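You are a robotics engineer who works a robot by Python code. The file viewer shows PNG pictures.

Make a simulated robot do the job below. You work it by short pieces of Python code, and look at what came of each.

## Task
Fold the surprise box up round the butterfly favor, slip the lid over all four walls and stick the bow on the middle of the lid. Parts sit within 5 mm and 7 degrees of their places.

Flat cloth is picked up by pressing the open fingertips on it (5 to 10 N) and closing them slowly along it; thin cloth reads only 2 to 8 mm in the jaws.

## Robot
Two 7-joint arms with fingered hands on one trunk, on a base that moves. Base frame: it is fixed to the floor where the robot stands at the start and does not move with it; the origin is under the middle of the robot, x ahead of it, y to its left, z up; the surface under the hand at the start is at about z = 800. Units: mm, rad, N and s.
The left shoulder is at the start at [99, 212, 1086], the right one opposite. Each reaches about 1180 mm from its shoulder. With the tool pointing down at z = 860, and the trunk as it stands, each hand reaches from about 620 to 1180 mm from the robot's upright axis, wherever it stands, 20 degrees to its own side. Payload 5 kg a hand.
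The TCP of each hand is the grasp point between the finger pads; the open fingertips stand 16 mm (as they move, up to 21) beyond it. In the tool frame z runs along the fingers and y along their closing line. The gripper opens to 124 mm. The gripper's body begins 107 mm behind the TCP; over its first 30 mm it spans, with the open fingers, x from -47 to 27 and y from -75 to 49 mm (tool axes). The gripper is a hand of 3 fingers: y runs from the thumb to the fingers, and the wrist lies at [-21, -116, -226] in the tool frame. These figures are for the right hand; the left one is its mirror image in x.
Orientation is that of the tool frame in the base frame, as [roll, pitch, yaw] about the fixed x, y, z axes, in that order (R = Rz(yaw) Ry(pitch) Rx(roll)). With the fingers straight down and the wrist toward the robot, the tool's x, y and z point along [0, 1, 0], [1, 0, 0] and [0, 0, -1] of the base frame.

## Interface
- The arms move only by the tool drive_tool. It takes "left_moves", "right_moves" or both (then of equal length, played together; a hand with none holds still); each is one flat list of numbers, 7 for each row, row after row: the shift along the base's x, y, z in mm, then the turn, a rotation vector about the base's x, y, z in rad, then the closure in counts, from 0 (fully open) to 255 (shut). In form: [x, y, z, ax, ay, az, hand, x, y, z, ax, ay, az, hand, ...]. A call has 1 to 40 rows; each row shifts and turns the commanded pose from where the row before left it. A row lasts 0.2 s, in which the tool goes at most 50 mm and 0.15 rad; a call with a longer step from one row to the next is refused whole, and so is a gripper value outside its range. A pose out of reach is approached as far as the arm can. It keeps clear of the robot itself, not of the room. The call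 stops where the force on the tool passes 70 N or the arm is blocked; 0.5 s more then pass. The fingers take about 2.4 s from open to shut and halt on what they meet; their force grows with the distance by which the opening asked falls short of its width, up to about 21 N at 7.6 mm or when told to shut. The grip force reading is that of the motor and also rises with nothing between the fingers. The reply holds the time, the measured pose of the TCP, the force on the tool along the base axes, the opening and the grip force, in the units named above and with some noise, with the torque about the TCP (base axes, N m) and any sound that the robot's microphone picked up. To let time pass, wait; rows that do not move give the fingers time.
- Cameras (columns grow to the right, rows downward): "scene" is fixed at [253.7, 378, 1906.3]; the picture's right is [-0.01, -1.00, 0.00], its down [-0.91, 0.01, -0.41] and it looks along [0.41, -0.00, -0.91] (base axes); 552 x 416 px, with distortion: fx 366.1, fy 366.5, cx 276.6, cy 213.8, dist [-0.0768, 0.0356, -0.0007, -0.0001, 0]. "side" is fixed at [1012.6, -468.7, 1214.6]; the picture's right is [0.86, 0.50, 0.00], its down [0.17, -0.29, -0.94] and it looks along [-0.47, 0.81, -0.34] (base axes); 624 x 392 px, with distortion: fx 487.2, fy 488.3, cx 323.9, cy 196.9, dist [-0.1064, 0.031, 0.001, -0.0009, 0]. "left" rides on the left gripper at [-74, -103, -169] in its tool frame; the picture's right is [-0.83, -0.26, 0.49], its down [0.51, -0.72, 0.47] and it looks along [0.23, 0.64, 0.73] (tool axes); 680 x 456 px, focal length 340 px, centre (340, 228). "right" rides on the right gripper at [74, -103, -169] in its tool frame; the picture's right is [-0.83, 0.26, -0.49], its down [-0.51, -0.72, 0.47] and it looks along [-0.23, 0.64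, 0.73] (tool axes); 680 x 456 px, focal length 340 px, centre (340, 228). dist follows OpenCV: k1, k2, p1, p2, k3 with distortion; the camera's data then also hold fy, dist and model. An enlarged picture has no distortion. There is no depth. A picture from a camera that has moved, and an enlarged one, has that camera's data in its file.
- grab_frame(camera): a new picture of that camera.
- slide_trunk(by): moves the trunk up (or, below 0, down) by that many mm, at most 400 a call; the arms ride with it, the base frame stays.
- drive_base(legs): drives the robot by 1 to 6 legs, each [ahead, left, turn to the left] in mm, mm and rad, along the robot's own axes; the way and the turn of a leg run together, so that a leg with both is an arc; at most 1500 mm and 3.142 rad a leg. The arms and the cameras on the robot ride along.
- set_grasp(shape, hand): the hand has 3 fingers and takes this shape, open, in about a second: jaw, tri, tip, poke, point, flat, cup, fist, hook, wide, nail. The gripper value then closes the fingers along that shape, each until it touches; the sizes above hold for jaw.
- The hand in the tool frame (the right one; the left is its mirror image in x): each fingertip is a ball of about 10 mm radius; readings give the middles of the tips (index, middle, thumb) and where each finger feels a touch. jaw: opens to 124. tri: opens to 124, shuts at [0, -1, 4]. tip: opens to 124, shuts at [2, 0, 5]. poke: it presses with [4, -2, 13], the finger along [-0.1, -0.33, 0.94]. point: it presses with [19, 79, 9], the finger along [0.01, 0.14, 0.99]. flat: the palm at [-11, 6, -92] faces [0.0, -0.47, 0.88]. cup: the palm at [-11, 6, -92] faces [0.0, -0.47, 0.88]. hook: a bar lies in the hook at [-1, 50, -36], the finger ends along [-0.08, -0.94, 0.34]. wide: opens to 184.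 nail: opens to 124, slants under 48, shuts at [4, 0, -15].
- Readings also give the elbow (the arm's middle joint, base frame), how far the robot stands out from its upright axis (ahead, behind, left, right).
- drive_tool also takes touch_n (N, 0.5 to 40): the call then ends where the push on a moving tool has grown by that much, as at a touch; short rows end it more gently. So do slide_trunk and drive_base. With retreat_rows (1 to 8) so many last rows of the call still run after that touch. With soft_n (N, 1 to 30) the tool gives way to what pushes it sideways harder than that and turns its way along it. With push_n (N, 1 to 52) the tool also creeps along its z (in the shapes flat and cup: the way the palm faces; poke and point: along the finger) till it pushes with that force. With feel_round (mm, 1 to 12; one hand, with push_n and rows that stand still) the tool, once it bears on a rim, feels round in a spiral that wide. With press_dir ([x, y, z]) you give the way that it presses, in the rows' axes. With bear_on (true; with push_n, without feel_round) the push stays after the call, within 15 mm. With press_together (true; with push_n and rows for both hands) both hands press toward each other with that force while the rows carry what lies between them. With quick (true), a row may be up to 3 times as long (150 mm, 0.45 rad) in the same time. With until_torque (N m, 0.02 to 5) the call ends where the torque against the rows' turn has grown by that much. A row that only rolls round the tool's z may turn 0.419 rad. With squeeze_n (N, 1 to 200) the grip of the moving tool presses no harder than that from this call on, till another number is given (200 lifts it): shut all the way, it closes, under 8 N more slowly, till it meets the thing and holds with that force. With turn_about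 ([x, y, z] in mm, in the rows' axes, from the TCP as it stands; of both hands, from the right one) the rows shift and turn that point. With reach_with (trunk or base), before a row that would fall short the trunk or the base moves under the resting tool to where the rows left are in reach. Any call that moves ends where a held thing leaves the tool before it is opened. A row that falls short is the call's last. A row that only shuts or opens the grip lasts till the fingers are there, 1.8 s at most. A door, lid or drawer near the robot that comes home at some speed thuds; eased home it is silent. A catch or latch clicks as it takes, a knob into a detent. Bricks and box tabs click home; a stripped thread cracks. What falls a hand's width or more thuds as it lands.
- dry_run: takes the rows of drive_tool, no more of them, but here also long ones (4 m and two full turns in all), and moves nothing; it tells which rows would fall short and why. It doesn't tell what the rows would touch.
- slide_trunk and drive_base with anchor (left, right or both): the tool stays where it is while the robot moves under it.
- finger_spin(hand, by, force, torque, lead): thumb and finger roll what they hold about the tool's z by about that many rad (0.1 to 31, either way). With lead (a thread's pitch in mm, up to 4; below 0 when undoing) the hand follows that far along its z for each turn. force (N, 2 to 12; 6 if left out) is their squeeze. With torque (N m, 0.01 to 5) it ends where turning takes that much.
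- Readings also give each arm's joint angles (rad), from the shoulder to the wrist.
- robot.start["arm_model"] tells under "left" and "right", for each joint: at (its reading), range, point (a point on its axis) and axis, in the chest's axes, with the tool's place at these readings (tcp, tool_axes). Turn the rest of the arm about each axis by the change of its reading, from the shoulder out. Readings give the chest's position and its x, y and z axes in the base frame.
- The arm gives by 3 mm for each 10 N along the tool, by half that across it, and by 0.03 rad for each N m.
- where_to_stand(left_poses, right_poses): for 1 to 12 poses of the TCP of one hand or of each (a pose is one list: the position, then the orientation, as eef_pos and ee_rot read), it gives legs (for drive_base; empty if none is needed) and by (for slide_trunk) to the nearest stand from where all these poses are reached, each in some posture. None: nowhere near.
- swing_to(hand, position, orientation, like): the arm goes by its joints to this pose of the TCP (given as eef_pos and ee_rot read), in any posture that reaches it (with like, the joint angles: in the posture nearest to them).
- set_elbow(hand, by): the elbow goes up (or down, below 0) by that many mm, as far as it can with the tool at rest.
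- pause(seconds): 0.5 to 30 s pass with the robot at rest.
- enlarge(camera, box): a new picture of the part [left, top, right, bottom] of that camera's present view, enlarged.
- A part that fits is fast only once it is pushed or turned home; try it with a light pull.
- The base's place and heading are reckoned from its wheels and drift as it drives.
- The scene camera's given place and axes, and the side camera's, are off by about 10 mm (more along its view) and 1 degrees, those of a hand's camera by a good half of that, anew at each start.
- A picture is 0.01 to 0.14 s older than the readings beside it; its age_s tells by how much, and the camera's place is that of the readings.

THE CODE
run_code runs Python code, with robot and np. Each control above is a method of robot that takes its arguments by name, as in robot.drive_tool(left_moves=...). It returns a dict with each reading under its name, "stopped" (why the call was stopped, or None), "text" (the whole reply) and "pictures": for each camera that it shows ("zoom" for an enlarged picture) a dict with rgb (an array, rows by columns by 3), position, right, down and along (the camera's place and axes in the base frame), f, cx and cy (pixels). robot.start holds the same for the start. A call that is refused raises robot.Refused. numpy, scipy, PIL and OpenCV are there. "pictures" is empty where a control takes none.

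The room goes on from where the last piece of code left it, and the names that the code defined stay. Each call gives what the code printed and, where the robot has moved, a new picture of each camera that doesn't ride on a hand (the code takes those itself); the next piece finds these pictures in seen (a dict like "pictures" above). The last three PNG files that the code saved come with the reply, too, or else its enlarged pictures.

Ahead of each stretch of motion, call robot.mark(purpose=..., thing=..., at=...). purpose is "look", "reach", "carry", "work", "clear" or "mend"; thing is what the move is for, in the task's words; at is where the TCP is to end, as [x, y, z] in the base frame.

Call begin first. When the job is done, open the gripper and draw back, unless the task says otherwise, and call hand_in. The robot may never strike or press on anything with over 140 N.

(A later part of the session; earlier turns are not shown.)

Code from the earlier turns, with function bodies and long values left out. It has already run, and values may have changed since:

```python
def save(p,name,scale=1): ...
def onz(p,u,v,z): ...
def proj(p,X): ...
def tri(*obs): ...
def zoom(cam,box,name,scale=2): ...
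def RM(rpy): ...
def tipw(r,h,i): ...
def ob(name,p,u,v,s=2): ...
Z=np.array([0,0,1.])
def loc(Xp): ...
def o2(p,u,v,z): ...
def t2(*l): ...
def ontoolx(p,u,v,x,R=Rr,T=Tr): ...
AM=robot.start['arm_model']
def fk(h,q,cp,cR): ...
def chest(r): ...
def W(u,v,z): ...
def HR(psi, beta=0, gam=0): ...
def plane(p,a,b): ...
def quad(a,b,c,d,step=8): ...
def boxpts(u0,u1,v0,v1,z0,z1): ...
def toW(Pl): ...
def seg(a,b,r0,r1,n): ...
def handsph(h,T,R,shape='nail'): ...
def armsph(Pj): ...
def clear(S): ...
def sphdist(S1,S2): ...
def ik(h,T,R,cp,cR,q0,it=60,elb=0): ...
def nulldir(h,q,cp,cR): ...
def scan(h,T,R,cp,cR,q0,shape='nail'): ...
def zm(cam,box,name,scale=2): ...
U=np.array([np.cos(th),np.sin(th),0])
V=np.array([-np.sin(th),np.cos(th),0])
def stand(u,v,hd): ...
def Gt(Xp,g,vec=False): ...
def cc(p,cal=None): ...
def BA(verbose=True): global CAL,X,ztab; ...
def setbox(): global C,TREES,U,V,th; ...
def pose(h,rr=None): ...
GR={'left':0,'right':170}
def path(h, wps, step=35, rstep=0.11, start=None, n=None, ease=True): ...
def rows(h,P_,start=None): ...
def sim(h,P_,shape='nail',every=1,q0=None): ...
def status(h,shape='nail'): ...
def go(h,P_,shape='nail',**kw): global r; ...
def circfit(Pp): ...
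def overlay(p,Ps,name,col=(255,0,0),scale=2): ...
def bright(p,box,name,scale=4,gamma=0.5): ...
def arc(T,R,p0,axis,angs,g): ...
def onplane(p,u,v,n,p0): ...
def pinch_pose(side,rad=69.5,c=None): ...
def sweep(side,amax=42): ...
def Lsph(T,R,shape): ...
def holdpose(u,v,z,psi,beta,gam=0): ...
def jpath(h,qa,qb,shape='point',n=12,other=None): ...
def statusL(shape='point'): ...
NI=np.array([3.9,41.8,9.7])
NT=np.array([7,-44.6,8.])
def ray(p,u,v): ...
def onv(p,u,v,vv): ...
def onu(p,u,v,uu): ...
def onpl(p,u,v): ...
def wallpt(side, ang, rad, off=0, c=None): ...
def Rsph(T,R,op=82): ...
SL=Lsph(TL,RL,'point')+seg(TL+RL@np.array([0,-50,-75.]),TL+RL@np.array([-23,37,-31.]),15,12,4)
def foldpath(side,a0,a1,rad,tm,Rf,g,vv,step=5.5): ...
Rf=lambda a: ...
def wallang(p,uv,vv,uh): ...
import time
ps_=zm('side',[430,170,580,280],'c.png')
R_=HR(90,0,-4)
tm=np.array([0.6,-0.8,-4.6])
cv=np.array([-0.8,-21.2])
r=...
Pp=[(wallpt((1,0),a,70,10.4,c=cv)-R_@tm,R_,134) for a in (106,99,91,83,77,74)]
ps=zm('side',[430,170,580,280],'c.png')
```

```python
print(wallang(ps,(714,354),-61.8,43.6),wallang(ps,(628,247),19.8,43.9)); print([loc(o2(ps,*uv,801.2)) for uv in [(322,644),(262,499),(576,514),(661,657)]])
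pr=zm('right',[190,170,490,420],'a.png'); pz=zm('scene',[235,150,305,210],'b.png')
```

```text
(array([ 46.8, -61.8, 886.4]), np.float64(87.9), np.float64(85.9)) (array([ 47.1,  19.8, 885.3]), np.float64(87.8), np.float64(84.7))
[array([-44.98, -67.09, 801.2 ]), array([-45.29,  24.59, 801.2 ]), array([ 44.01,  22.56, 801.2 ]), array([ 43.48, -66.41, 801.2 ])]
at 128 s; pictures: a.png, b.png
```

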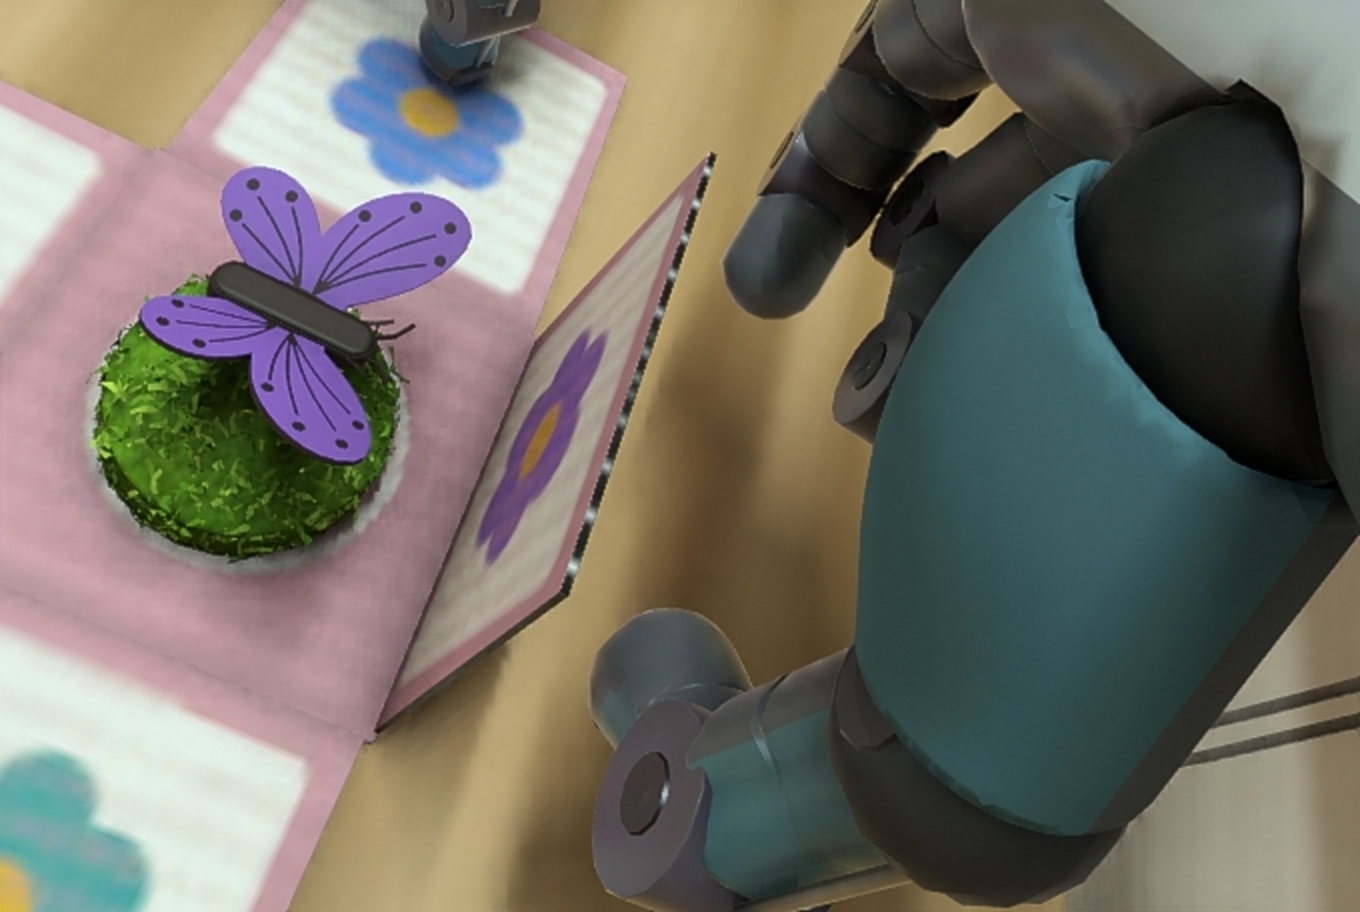

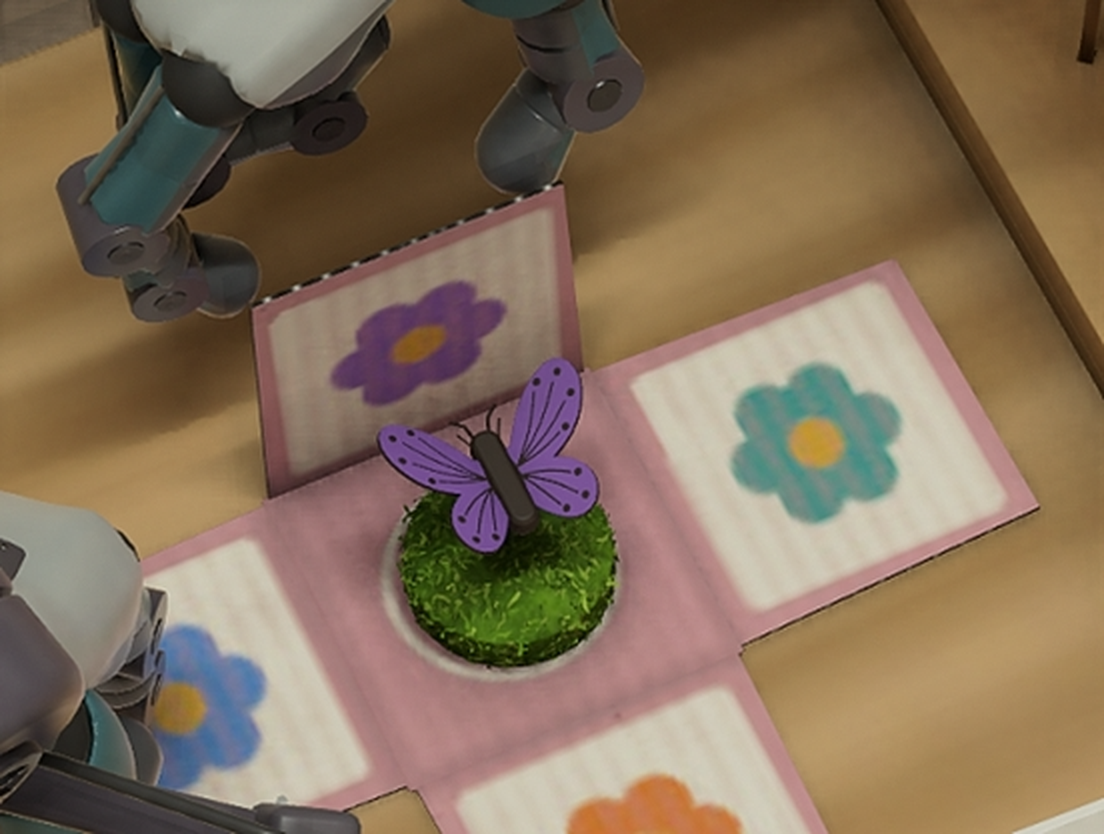

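```python
cp,cR=chest(r); bc=np.array([-0.8,-21.3])
def mir(S,T,R):  # right-hand spheres -> left
    return [(T+R@((R.T@(p-T))*np.array([-1,1,1])),r_) for p,r_ in S]
def HS(h,T,R,op=63):
    S=Rsph(T,R,op); return S if h=='right' else mir(S,T,R)
def wallsph(side,ang):
    s=np.array(side,float); t=W(-s[1],s[0],0)-W(0,0,0)
    return [(wallpt(side,ang,rr)+t*k*(44-3.3*rr/85),0.6) for rr in np.linspace(5,85.5,12) for k in np.linspace(-1,1,13)]
WP=wallsph((1,0),90)+wallsph((-1,0),90)
def pinch(h,side,psi,rad=69.5):
    m=1 if h=='right' else -1; Rq=HR(psi+4*m,0,9*m); s=np.array(side,float)
    T0=W(bc[0]+s[0]*(44.7+rad),bc[1]+s[1]*(44.7+rad),800.0)-Rq@np.array([1.5*m,-1.0,9.0])
    ax=np.cross(W(*s,0)-W(0,0,0),Z); return T0,Rq,W(bc[0]+s[0]*44.7,bc[1]+s[1]*44.7,800.5),ax
def best(h,T,R,seeds,S_other=None):
    out=[]
    for q0 in seeds:
        for k,e,c,q in scan(h,T,R,cp,cR,q0):
            rg=np.array(AM[h]['range']); mj=np.minimum(q-rg[:,0],rg[:,1]-q).min()
            out.append((min(c.values()),round(mj,2),loc(e).round(),q.round(2)))
    out=[o for o in out if o[1]>0.05]; out.sort(key=lambda o:-o[0]); return out[:1]
for h,side,psi,seeds in [('left',(0,1),0,[r['left_joint angles']]),('right',(0,-1),0,[[1.276,0.56,-1.644,1.778,0.363,-1.016,1.789]]),('right',(0,-1),180,[[1.5,0.56,-1.8,1.2,2.2,-1.2,-2.4]]),('right',(0,1),0,[[1.276,0.56,-1.644,1.778,0.363,-1.016,1.789]])]:
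    T0,Rq,p0,ax=pinch(h,side,psi); print(h,side,psi)
    for a,(T,R,g) in zip([0,15,30,36],arc(T0,Rq,p0,ax,[0,15,30,36],0)):
        S=HS(h,T,R); print('  ',a,loc(T).round(),'hand',min(clear(S).items(),key=lambda x:x[1]),'walls',round(sphdist(S,WP)),'left',round(sphdist(S,SL)) if h=='right' else '',best(h,T,R,seeds))
```

```text
left (0, 1) 0
   0 [  0.  93. 809.] hand ('ply', 50.0) walls 39 left  [(26.0, np.float64(0.11), array([-233.,  350., 1372.]), array([ 1.84,  0.33, -2.46,  1.76,  0.53, -0.85,  1.85]))]
   15 [  0.  88. 827.] hand ('ply', 51.0) walls 18 left  [(35.0, np.float64(0.16), array([-216.,  310., 1366.]), array([ 1.83,  0.25, -2.4 ,  1.75,  0.66, -1.12,  1.65]))]
   30 [  0.  79. 843.] hand ('ply', 56.0) walls 1 left  [(40.0, np.float64(0.12), array([-196.,  237., 1373.]), array([ 1.84,  0.09, -2.44,  1.69,  0.78, -1.32,  1.56]))]
   36 [  0.  75. 848.] hand ('ply', 59.0) walls -3 left  [(39.0, np.float64(0.1), array([-190.,  207., 1371.]), array([ 1.84,  0.02, -2.46,  1.66,  0.83, -1.39,  1.51]))]
right (0, -1) 0
   0 [   0. -136.  809.] hand ('rack', 24.0) walls 39 left 101 [(61.0, np.float64(0.21), array([-152., -449., 1340.]), array([ 1.77,  0.58, -2.36,  1.88,  0.52, -1.08,  1.9 ]))]
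   15 [   0. -131.  827.] hand ('rack', 30.0) walls 18 left 72 [(59.0, np.float64(0.17), array([-129., -377., 1359.]), array([ 1.82,  0.43, -2.39,  1.84,  0.7 , -1.28,  1.79]))]
   30 [   0. -122.  843.] hand ('rack', 39.0) walls 1 left 17 [(56.0, np.float64(0.14), array([-119., -299., 1365.]), array([ 1.83,  0.26, -2.43,  1.76,  0.86, -1.45,  1.67]))]
   36 [   0. -117.  848.] hand ('rack', 44.0) walls -3 left -6 [(54.0, np.float64(0.12), array([-119., -268., 1364.]), array([ 1.82,  0.19, -2.44,  1.71,  0.92, -1.51,  1.62]))]
right (0, -1) 180
   0 [  -2. -135.  809.] hand ('rack', 7.0) walls 50 left 178 [(46.0, np.float64(0.06), array([-236., -409., 1078.]), array([ 1.01,  0.47, -0.95,  1.22,  1.41, -1.95, -2.46]))]
   15 [  -2. -131.  827.] hand ('rack', 28.0) walls 36 left 140 [(45.0, np.float64(0.09), array([-187., -388., 1142.]), array([ 1.23,  0.45, -1.33,  1.18,  1.55, -1.91, -2.27]))]
   30 [  -2. -122.  843.] hand ('wall', 35.0) walls 14 left 99 [(46.0, np.float64(0.11), array([-150., -332., 1202.]), array([ 1.42,  0.34, -1.69,  1.09,  1.72, -1.9 , -2.13]))]
   36 [  -2. -117.  848.] hand ('wall', 35.0) walls 5 left 81 [(45.0, np.float64(0.12), array([-139., -298., 1226.]), array([ 1.49,  0.27, -1.86,  1.04,  1.82, -1.89, -2.09]))]
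right (0, 1) 0
   0 [  0.  93. 809.] hand ('sur', 48.0) walls 50 left -58 [(50.0, np.float64(0.3), array([-122., -240., 1321.]), array([ 1.72,  0.14, -2.26,  1.6 ,  0.78, -1.16,  1.93]))]
   15 [  0.  88. 827.] hand ('ply', 50.0) walls 36 left -19 [(55.0, np.float64(0.24), array([-119., -288., 1349.]), array([ 1.79,  0.24, -2.33,  1.72,  0.6 , -0.96,  2.2 ]))]
   30 [  0.  79. 843.] hand ('ply', 54.0) walls 14 left -2 [(58.0, np.float64(0.09), array([-120., -312., 1382.]), array([ 1.87,  0.28, -2.47,  1.8 ,  0.28, -0.77,  2.65]))]
   36 [  0.  75. 848.] hand ('ply', 57.0) walls 5 left 0 [(57.0, np.float64(0.13), array([-124., -349., 1364.]), array([ 1.83,  0.36, -2.43,  1.82,  0.14, -0.75,  2.73]))]
at 128 s; pictures: none, as the robot has not moved
```

```python
bc0=bc.copy()
for du in (0,45):
    bc=bc0+np.array([du,0]); WP=wallsph((1,0),90)+wallsph((-1,0),90)
    for h,side,psi,seeds in [('left',(0,1),0,[r['left_joint angles']]),('left',(0,1),180,[[1.7,0.5,-2.1,1.4,1.8,-1.2,-2.0],[1.9,0.4,-2.4,1.3,2.2,-1.0,-2.5]]),('right',(0,-1),0,[[1.276,0.56,-1.644,1.778,0.363,-1.016,1.789]])]:
        T0,Rq,p0,ax=pinch(h,side,psi); print('du',du,h,side,psi)
        for a,(T,R,g) in zip([0,15,28],arc(T0,Rq,p0,ax,[0,15,28],0)):
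            S=HS(h,T,R); res=[]
            for q0 in seeds:
                for k,e,c,q in scan(h,T,R,cp,cR,q0):
                    rg=np.array(AM[h]['range']); mj=np.minimum(q-rg[:,0],rg[:,1]-q).min()
                    if mj>0.08 and min(c.values())>20: res.append((round(loc(e)[2]),min(c.values()),round(mj,2)))
            res.sort()
            print('  ',a,'hand',min(clear(S).items(),key=lambda x:x[1]),'walls',round(sphdist(S,WP)),[(a_,b_,float(c_)) for a_,b_,c_ in res[::max(1,len(res)//5)]])
bc=bc0.copy()
```

```text
du 0 left (0, 1) 0
   0 hand ('ply', 50.0) walls 39 [(1372, 26.0, 0.11)]
   15 hand ('ply', 51.0) walls 18 [(1334, 26.0, 0.28), (1366, 35.0, 0.16)]
   28 hand ('ply', 55.0) walls 3 [(1308, 26.0, 0.35), (1342, 33.0, 0.24), (1373, 40.0, 0.13)]
du 0 left (0, 1) 180
   0 hand ('wall', 35.0) walls 50 []
   15 hand ('wall', 35.0) walls 36 [(1229, 23.0, 0.25), (1251, 31.0, 0.32), (1262, 35.0, 0.35), (1282, 44.0, 0.37), (1302, 45.0, 0.25), (1311, 45.0, 0.18)]
   28 hand ('wall', 35.0) walls 17 [(1214, 46.0, 0.1), (1236, 46.0, 0.17), (1257, 46.0, 0.23), (1265, 46.0, 0.25), (1284, 46.0, 0.3), (1302, 46.0, 0.17), (1311, 46.0, 0.1)]
du 0 right (0, -1) 0
   0 hand ('rack', 24.0) walls 39 [(985, 25.0, 0.57), (1070, 46.0, 0.62), (1158, 53.0, 0.63), (1217, 56.0, 0.63), (1309, 60.0, 0.33)]
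   15 hand ('rack', 30.0) walls 18 [(1072, 21.0, 0.36), (1133, 29.0, 0.4), (1196, 39.0, 0.46), (1228, 44.0, 0.5), (1294, 53.0, 0.42), (1359, 59.0, 0.17)]
   28 hand ('rack', 37.0) walls 3 [(1108, 25.0, 0.19), (1170, 34.0, 0.24), (1235, 44.0, 0.32), (1268, 49.0, 0.37), (1334, 55.0, 0.26)]
du 45 left (0, 1) 0
   0 hand ('sur', 72.0) walls 39 [(1280, 30.0, 0.47), (1313, 43.0, 0.34), (1343, 50.0, 0.22), (1372, 57.0, 0.11)]
   15 hand ('wall', 84.0) walls 18 [(1232, 23.0, 0.66), (1267, 38.0, 0.53), (1267, 38.0, 0.53), (1301, 51.0, 0.4), (1335, 58.0, 0.28), (1366, 65.0, 0.16)]
   28 hand ('wall', 84.0) walls 3 [(1242, 36.0, 0.54), (1276, 49.0, 0.47), (1276, 49.0, 0.47), (1310, 59.0, 0.35), (1342, 65.0, 0.23), (1372, 70.0, 0.12)]
du 45 left (0, 1) 180
   0 hand ('wall', -10.0) walls 50 []
   15 hand ('wall', -10.0) walls 36 []
   28 hand ('wall', -9.0) walls 17 []
du 45 right (0, -1) 0
   0 hand ('rack', 25.0) walls 39 [(1016, 33.0, 0.63), (1074, 50.0, 0.67), (1133, 68.0, 0.72), (1192, 83.0, 0.74), (1222, 87.0, 0.74), (1283, 91.0, 0.47), (1344, 91.0, 0.21)]
   15 hand ('rack', 30.0) walls 18 [(1022, 35.0, 0.4), (1080, 54.0, 0.42), (1140, 63.0, 0.47), (1203, 72.0, 0.54), (1235, 77.0, 0.58), (1300, 86.0, 0.41), (1364, 95.0, 0.16)]
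   28 hand ('rack', 41.0) walls 3 [(1030, 33.0, 0.23), (1086, 46.0, 0.24), (1147, 60.0, 0.28), (1210, 74.0, 0.35), (1242, 78.0, 0.39), (1307, 87.0, 0.37), (1369, 94.0, 0.13)]
at 128 s; pictures: none, as the robot has not moved
```

```python
Pp=[(wallpt((1,0),a,70,10.4,c=cv)-R_@tm,R_,134) for a in (82,91,99,105,109,112,114,114.6)]
print([round(sphdist(SL,Rsph(a,b,58))) for a,b,g in Pp])
robot.mark(purpose='work',thing='surprise box wall',at=[float(x) for x in Pp[-1][0]])
go('right',Pp,'nail')
ps=zm('side',[430,170,580,280],'c.png'); pl=zm('left',[200,0,480,190],'a.png')
```

```text
[51, 41, 33, 28, 24, 22, 21, 20]
right t 130.1 TCP [ 26.72 -22.73 864.3 ] psi 90.3 beta -0.1 gam -3.8 open 58.2 gf 0.0 F [0.6, 0.4, 0.0] None stopped None
   elbow [-174. -471. 1264.] q [1.538, 0.648, -1.826, 1.477, 1.995, -0.7, -0.867] arm {'ply': 195.0, 'sur': 297.0, 'rack': 122.0, 'stem': 730.0, 'wall': 97.0} hand {'ply': 175.0, 'sur': 163.0, 'rack': 86.0, 'stem': 577.0, 'wall': 87.0} tips [[1.9, 39.0, -5.5], [-12.5, -4.2, -57.5], [1.1, -40.4, -8.3]]
   ['left_still pressing with: 5', 'left_touch: [[-25.3, 84.1, 7.8], -, -]', 'right_touch: [-, -, [8.6, -39.3, 4.1]]']
at 130 s; pictures: scene, side, c.png, a.png
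```

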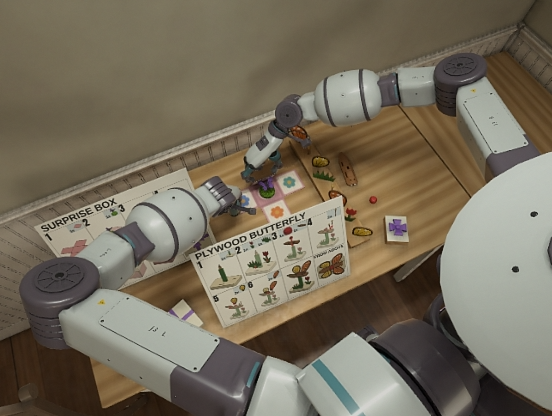

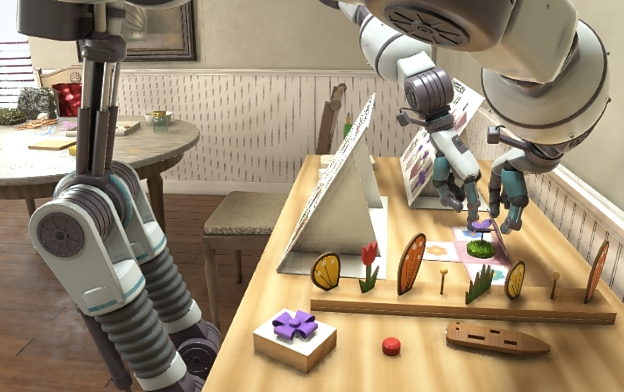

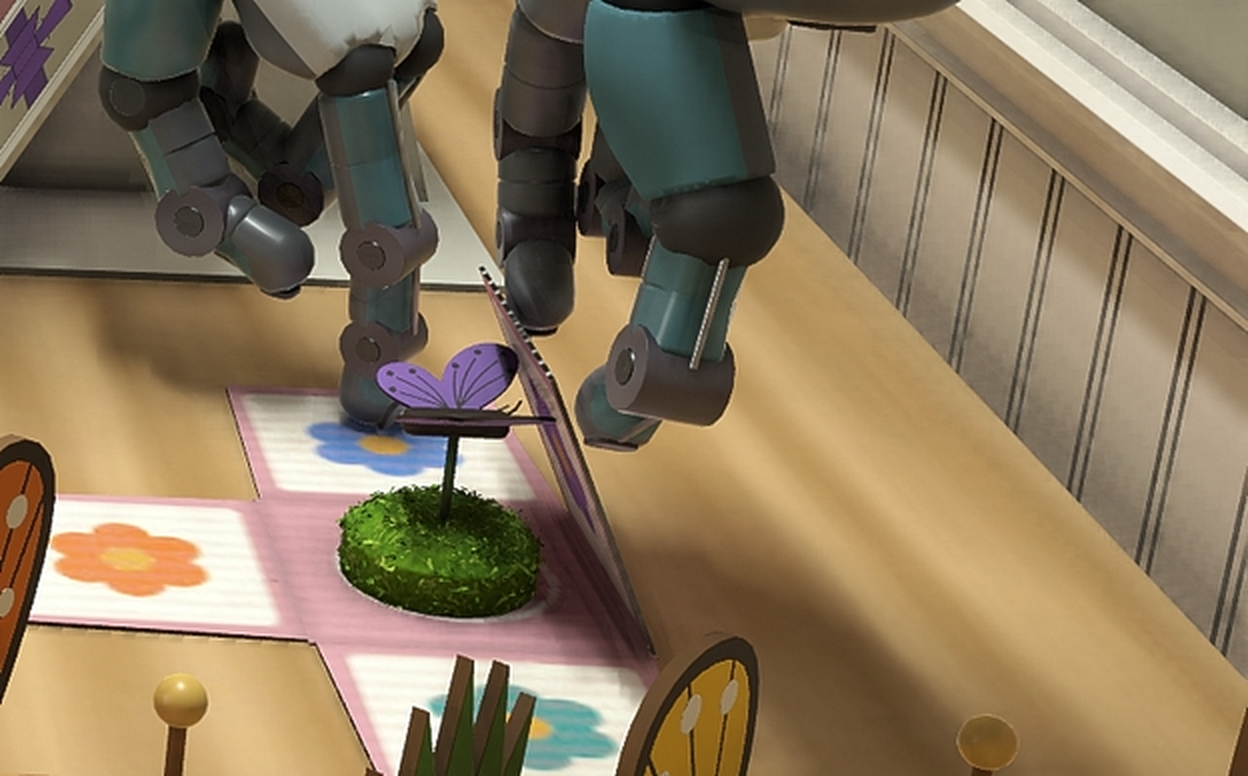

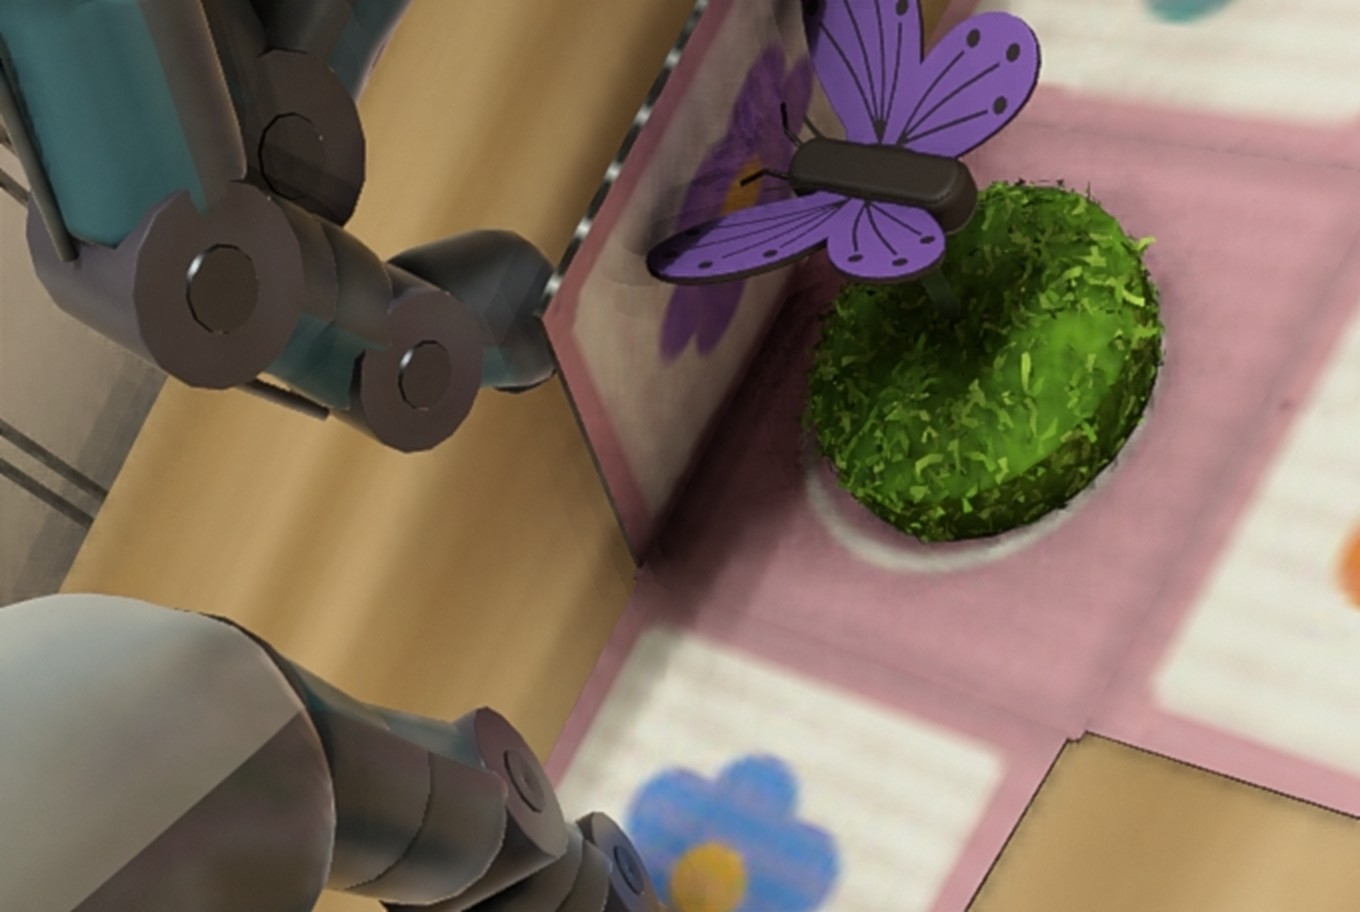

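```python
c1=[loc(o2(ps,*uv,801.2)) for uv in [(314,642),(258,498),(654,656)]]; print(c1)
print(wallang(ps,(554,379),-61.3,c1[2][0]+0.1),wallang(ps,(483,268),20.3,43.2))
```

```text
[array([-46.9 , -66.11, 801.2 ]), array([-46.34,  25.19, 801.2 ]), array([ 41.78, -65.99, 801.2 ])]
(array([  7.7, -61.3, 877.7]), np.float64(113.9), np.float64(84.3)) (array([  8.3,  20.3, 877.3]), np.float64(114.5), np.float64(84.3))
at 130 s; pictures: none, as the robot has not moved
```

```python
d=-U*3.3-Z*1.5
r=robot.drive_tool(right_moves=[*(d/2),0,0,0,134]*2); status('right')
r=robot.pause(seconds=12); F=np.array(r['right_mean force'] if 'right_mean force' in r else r['right_wrist_force']); print(r['time_s'],F@U,F@V,F[2])
ps=zm('side',[430,170,580,280],'c.png')
```

```text
right t 131.1 TCP [ 23.13 -21.45 863.1 ] psi 90.3 beta -0.1 gam -3.8 open 58.6 gf 0.1 F [0.0, -1.1, 0.8] None stopped None
   elbow [-169. -469. 1264.] q [1.536, 0.649, -1.827, 1.485, 1.988, -0.695, -0.86] arm {'ply': 192.0, 'sur': 295.0, 'rack': 123.0, 'stem': 728.0, 'wall': 101.0} hand {'ply': 171.0, 'sur': 161.0, 'rack': 87.0, 'stem': 574.0, 'wall': 91.0} tips [[1.9, 39.0, -5.5], [-12.5, -4.2, -57.5], [2.1, -40.2, -7.1]]
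   ['left_still pressing with: 5', 'left_touch: [[-24.4, 85.0, 8.4], -, -]', 'right_touch: [-, -, [9.4, -38.9, 4.7]]']
143.1 0.2211541436810162 -0.04461888314062147 0.11
at 143 s; pictures: scene, side, c.png
```

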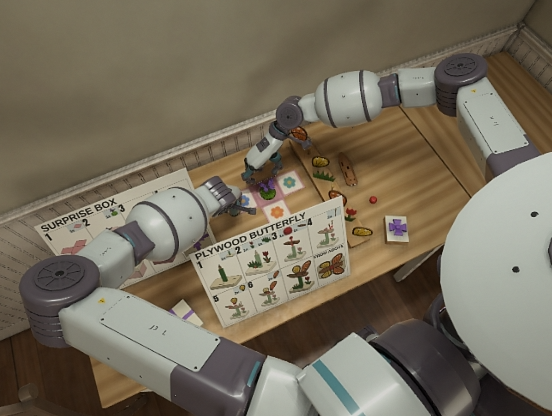

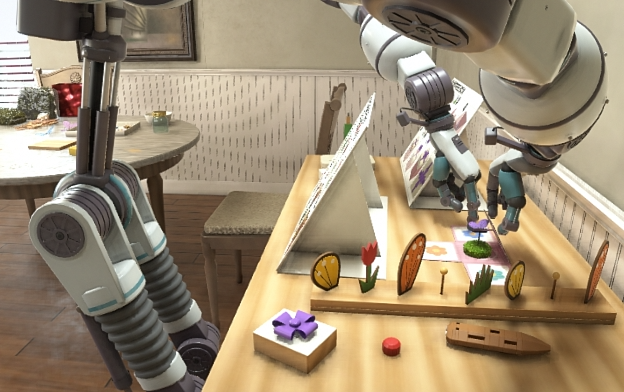

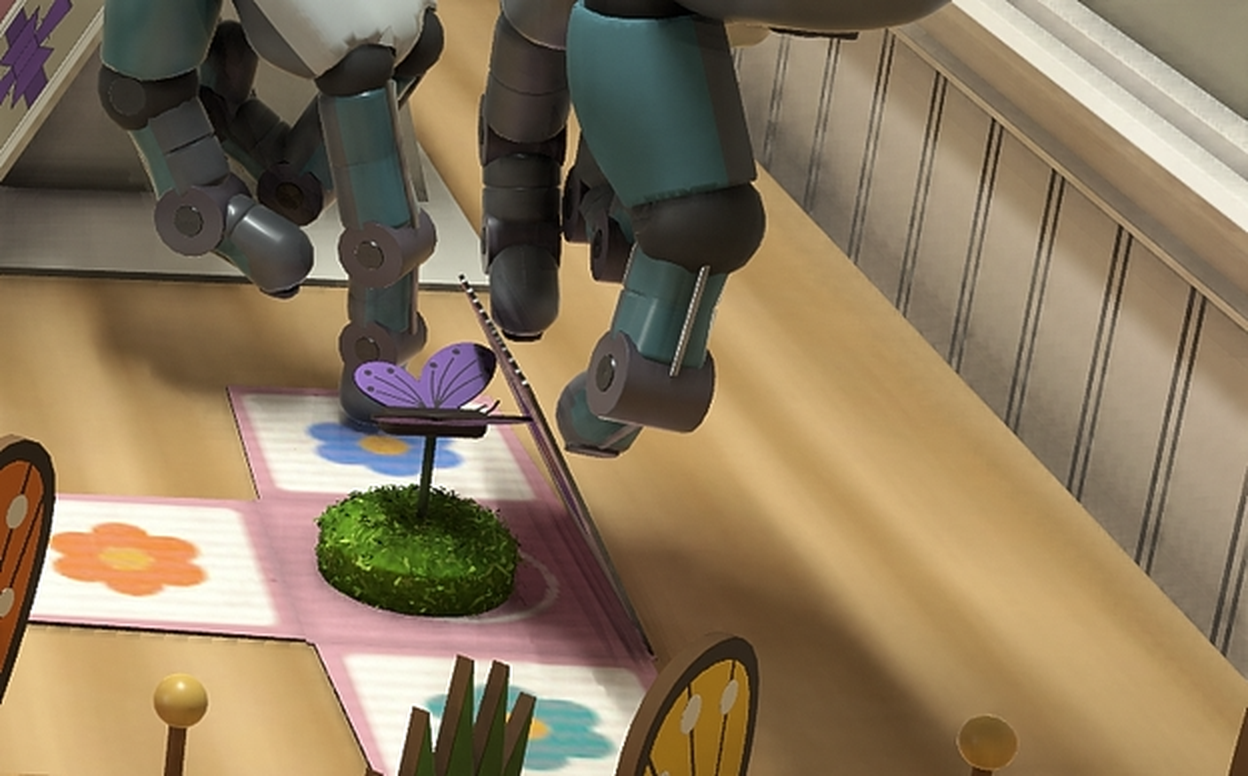

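```python
c1=[loc(o2(ps,*uv,801.2)) for uv in [(314,642),(258,498),(653,657)]]; print(c1)
print(wallang(ps,(529,386),-61.3,c1[2][0]+0.1),wallang(ps,(461,276),20.3,43.2))
T,R=pose('right')
Pp=[(T+U*6+Z*2,R,134),(T+U*15+Z*6,R,134),(T+U*25+Z*12,R,134),(T+U*33+Z*24,R,134),(T+U*33+Z*42,R,134)]
robot.mark(purpose='clear',thing='surprise box wall',at=[float(x) for x in Pp[-1][0]])
go('right',Pp,'nail')
ps=zm('side',[410,170,560,280],'c.png'); pr=zm('right',[100,130,440,420],'a.png')
```

```text
[array([-46.9 , -66.11, 801.2 ]), array([-46.34,  25.19, 801.2 ]), array([ 41.36, -66.6 , 801.2 ])]
(array([  1.6, -61.3, 875.5]), np.float64(118.0), np.float64(84.8)) (array([  2.5,  20.3, 874.7]), np.float64(118.8), np.float64(84.6))
right t 144.6 TCP [ 53.07 -21.2  904.9 ] psi 90.3 beta -0.2 gam -3.8 open 58.3 gf 0.1 F [-0.8, -0.1, -0.2] None stopped None
   elbow [-165. -467. 1281.] q [1.576, 0.639, -1.789, 1.436, 2.03, -0.773, -0.881] arm {'ply': 224.0, 'sur': 304.0, 'rack': 159.0, 'stem': 748.0, 'wall': 70.0} hand {'ply': 199.0, 'sur': 163.0, 'rack': 95.0, 'stem': 589.0, 'wall': 61.0} tips [[1.9, 39.0, -5.5], [-12.5, -4.2, -57.5], [2.1, -40.2, -7.1]]
   ['left_still pressing with: 5', 'left_touch: [[-25.2, 85.4, 8.4], -, -]']
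at 145 s; pictures: scene, side, c.png, a.png
```

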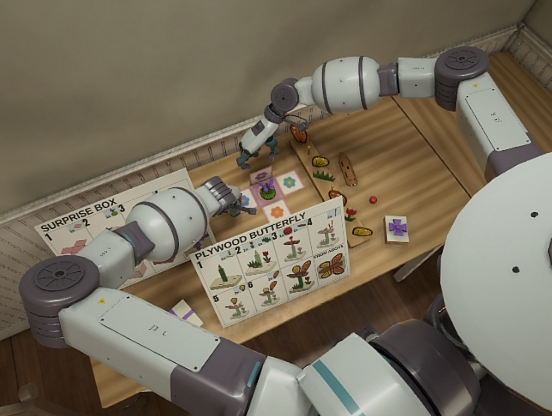

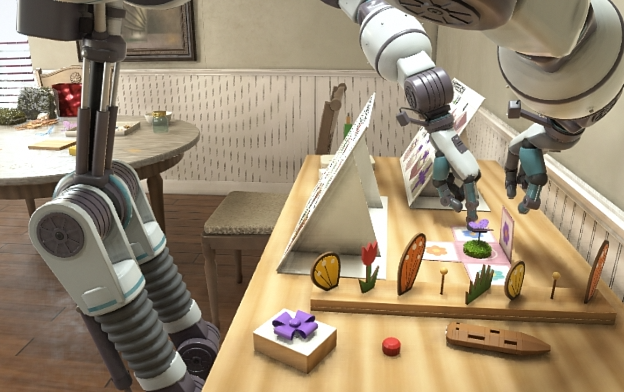

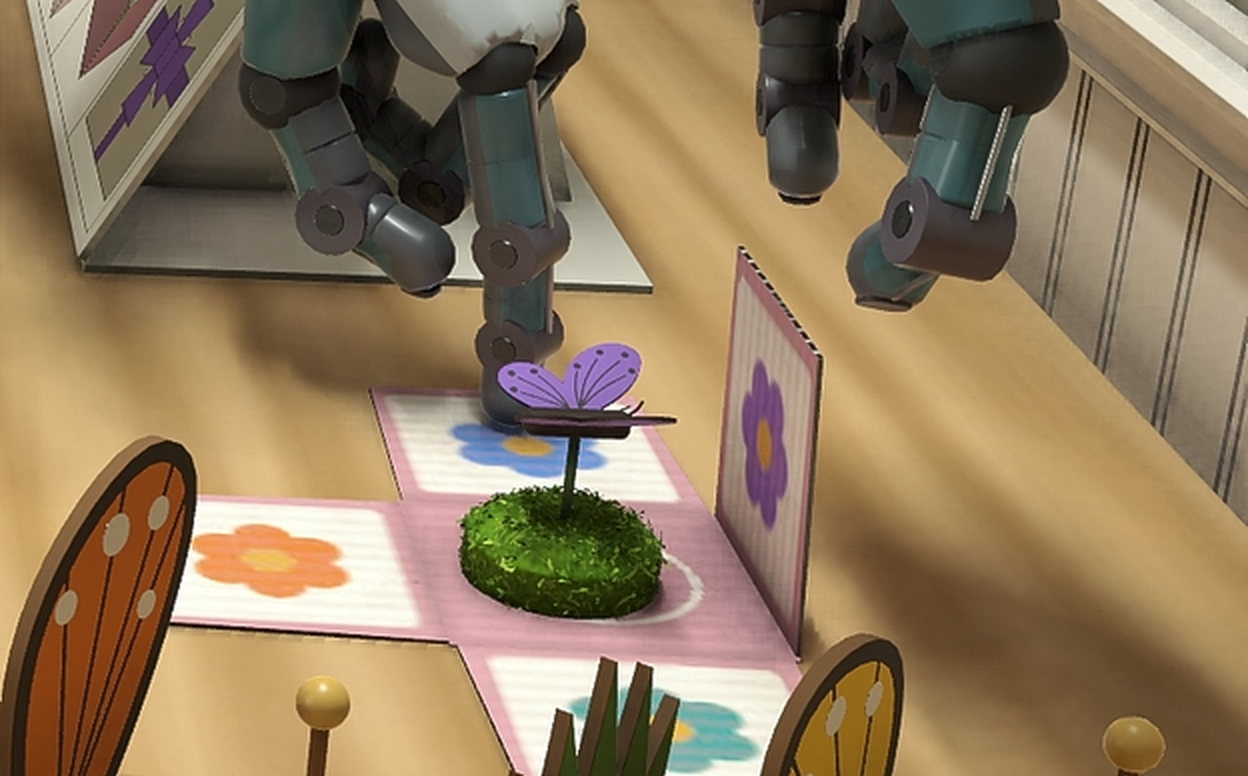

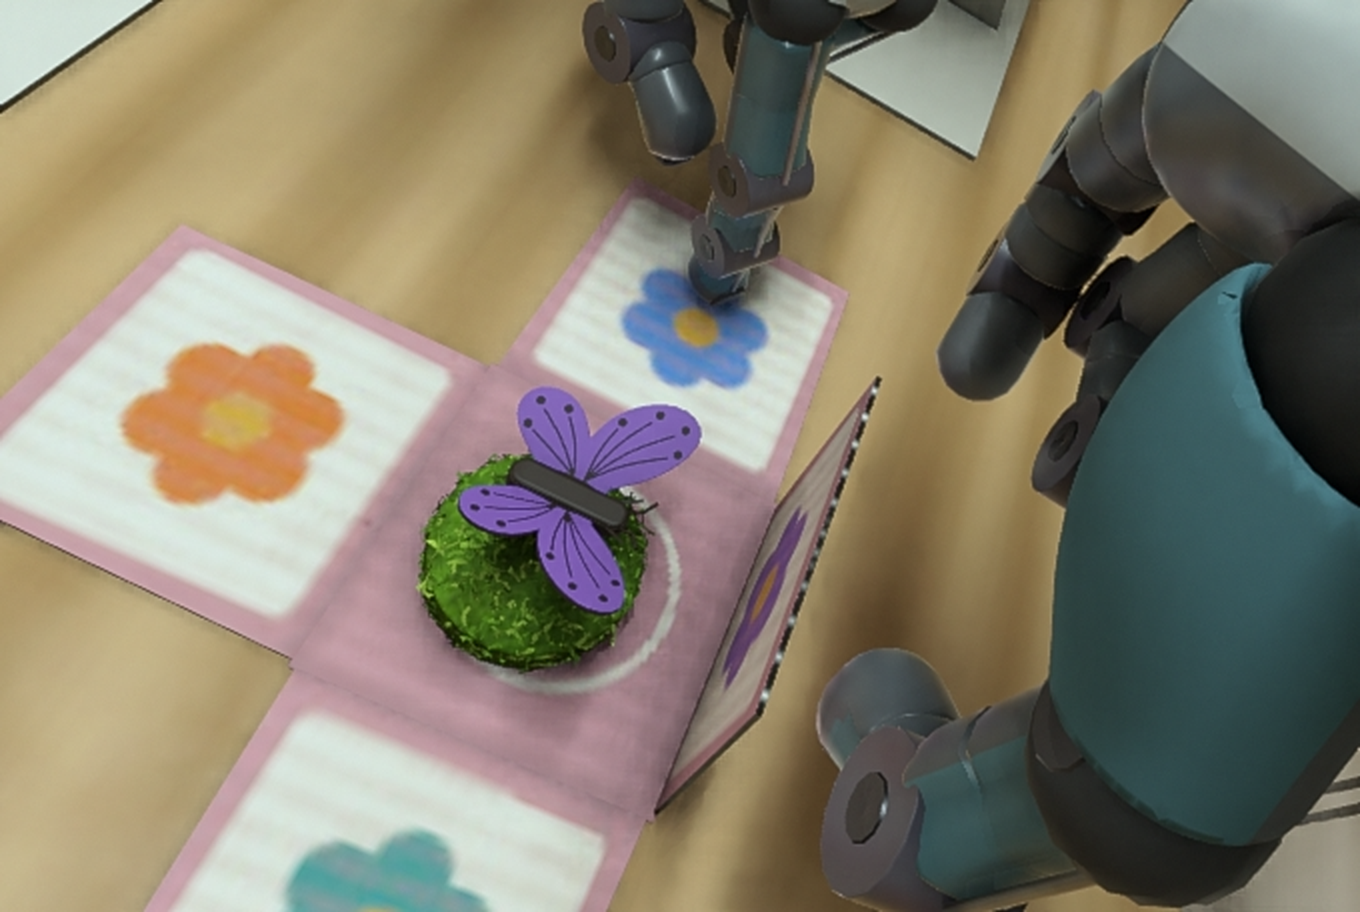

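```python
c1=[loc(o2(ps,*uv,801.2)) for uv in [(456,644),(401,499),(799,659),(717,515)]]; print(c1)
print(wallang(ps,(822,357),-61.6,c1[2][0]+0.1),wallang(ps,(741,247),20.0,c1[3][0]+0.1))
for uv in [(182,226),(489,366),(289,656),(0,520)]: print('R',loc(o2(pr,*uv,801.2)))
cp,cR=chest(r); bc=np.array([-1.7,-21.0])
Rq=HR(93.6,0,9); To=W(bc[0]-44.7-71,-20.3,800.3)-Rq@np.array([5.4,-1.4,9.0]); print(loc(To), loc(To+Rq@NI),loc(To+Rq@NT))
TL,RL=pose('left'); SL=Lsph(TL,RL,'point')+seg(TL+RL@np.array([0,-50,-75.]),TL+RL@np.array([-23,37,-31.]),15,12,4)
GR['right']=124
PO=path('right',[(W(0,-42,908),HR(92,0,1),124),(W(-70,-38,890),HR(93,0,6),124),(W(-108,-24,845),Rq,124),(To+Z*11,Rq,124)])
q_=sim('right',PO,'nail',every=2); print([round(sphdist(SL,Rsph(a,b,63))) for a,b,g in PO]); print([round(sphdist(wallsph((1,0),92),Rsph(a,b,63))) for a,b,g in PO])
PA=arc(To,Rq,W(bc[0]-44.7,0,800.5),V,np.arange(0,43,6.),132); sim('right',PA,'nail',q0=q_); print([round(sphdist(SL,Rsph(a,b,63))) for a,b,g in PA])
```

```text
[array([-47.15, -66.18, 801.2 ]), array([-46.21,  25.36, 801.2 ]), array([ 41.76, -66.58, 801.2 ]), array([ 43.16,  22.7 , 801.2 ])]
(array([ 37.8, -61.6, 885.3]), np.float64(92.8), np.float64(84.8)) (array([ 38.6,  20. , 884.9]), np.float64(93.1), np.float64(84.4))
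R [-131.16   20.62  801.2 ]
R [-46.48  23.07 801.2 ]
R [-48.29 -64.14 801.2 ]
R [-114.47  -61.34  801.2 ]
[-113.57  -18.66  810.03] [-118.52   22.91  799.84] [-116.42  -63.52  801.04]
0 [ 35. -32. 907.] True elb [-174. -485. 1288.] wall 94.0 hand wall 84.0 [ 1.59  0.68 -1.81  1.53  1.98 -0.73 -0.85]
2 [-19. -42. 906.] True elb [-189. -519. 1307.] wall 162.0 hand rack 75.0 [ 1.64  0.76 -1.9   1.73  1.81 -0.6  -0.71]
4 [-78. -37. 885.] True elb [-193. -528. 1315.] ply 111.0 hand ply 48.0 [ 1.67  0.78 -2.02  1.9   1.49 -0.47 -0.43]
6 [-110.  -23.  840.] True elb [-192. -517. 1285.] ply 61.0 hand ply 38.0 [ 1.59  0.75 -2.04  1.93  1.16 -0.42 -0.19]
7 [-114.  -19.  821.] True elb [-191. -511. 1270.] ply 56.0 hand ply 44.0 [ 1.56  0.74 -2.04  1.91  1.12 -0.41 -0.16]
[43, 41, 38, 45, 58, 59, 58, 65]
[8, 25, 52, 79, 99, 116, 127, 132]
0 [-114.  -19.  810.] True elb [-191. -509. 1264.] ply 56.0 hand rack 47.0 [ 1.54  0.73 -2.04  1.9   1.11 -0.4  -0.16]
1 [-112.  -19.  817.] True elb [-175. -491. 1295.] ply 79.0 hand rack 55.0 [ 1.64  0.69 -2.14  1.85  1.47 -0.34 -0.39]
2 [-110.  -19.  824.] True elb [-174. -488. 1294.] ply 98.0 hand ply 67.0 [ 1.63  0.68 -2.11  1.79  1.81 -0.41 -0.64]
3 [-107.  -19.  830.] True elb [-177. -489. 1278.] rack 113.0 hand rack 77.0 [ 1.58  0.69 -2.02  1.73  1.99 -0.53 -0.78]
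4 [-104.  -19.  837.] True elb [-178. -485. 1265.] rack 114.0 hand rack 86.0 [ 1.55  0.68 -1.96  1.66  2.12 -0.65 -0.85]
5 [-100.  -19.  842.] True elb [-177. -478. 1254.] rack 105.0 hand rack 85.0 [ 1.51  0.66 -1.91  1.58  2.22 -0.76 -0.9 ]
6 [-95. -19. 848.] True elb [-175. -467. 1243.] rack 86.0 hand rack 77.0 [ 1.49  0.64 -1.88  1.49  2.32 -0.88 -0.92]
7 [-90. -19. 853.] True elb [-172. -453. 1233.] rack 68.0 hand rack 59.0 [ 1.47  0.6  -1.85  1.4   2.4  -0.99 -0.94]
[72, 66, 61, 56, 51, 47, 43, 37]
at 145 s; pictures: none, as the robot has not moved
```

```python
PO=path('right',[(W(35,-30,912),HR(91,0,-2),124),(W(0,-42,912),HR(92,0,1),124),(W(-68,-38,890),HR(93,0,6),124),(W(-106,-24,845),Rq,124),(To+Z*5,Rq,124)],step=30)
robot.mark(purpose='reach',thing='surprise box wall',at=[float(x) for x in To])
go('right',PO,'nail')
T,R=pose('right'); print('index nail',loc(T+R@NI),'thumb nail',loc(T+R@NT))
pr=zm('right',[240,170,540,420],'a.png')
pl=zm('left',[480,20,680,220],'b.png')
ps=zm('side',[390,215,470,280],'c.png')
```

```text
right t 146.9 TCP [-111.08  -19.76  813.4 ] psi 93.4 beta -0.0 gam 8.5 open 63.1 gf 0.0 F [-0.7, 0.2, 0.2] None stopped None
   elbow [-188. -513. 1266.] q [1.539, 0.735, -2.026, 1.894, 1.141, -0.408, -0.19] arm {'ply': 59.0, 'sur': 308.0, 'rack': 79.0, 'stem': 665.0, 'wall': 266.0} hand {'ply': 51.0, 'sur': 147.0, 'rack': 48.0, 'stem': 518.0, 'wall': 267.0} tips [[0.0, 42.2, -2.1], [-12.5, -4.2, -57.5], [0.2, -43.0, -4.0]]
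   ['left_still pressing with: 5', 'left_touch: [[-25.1, 84.7, 6.6], -, -]']
index nail [-115.97   21.83  803.26] thumb nail [-114.18  -64.61  804.43]
at 147 s; pictures: scene, side, a.png, b.png, c.png
```

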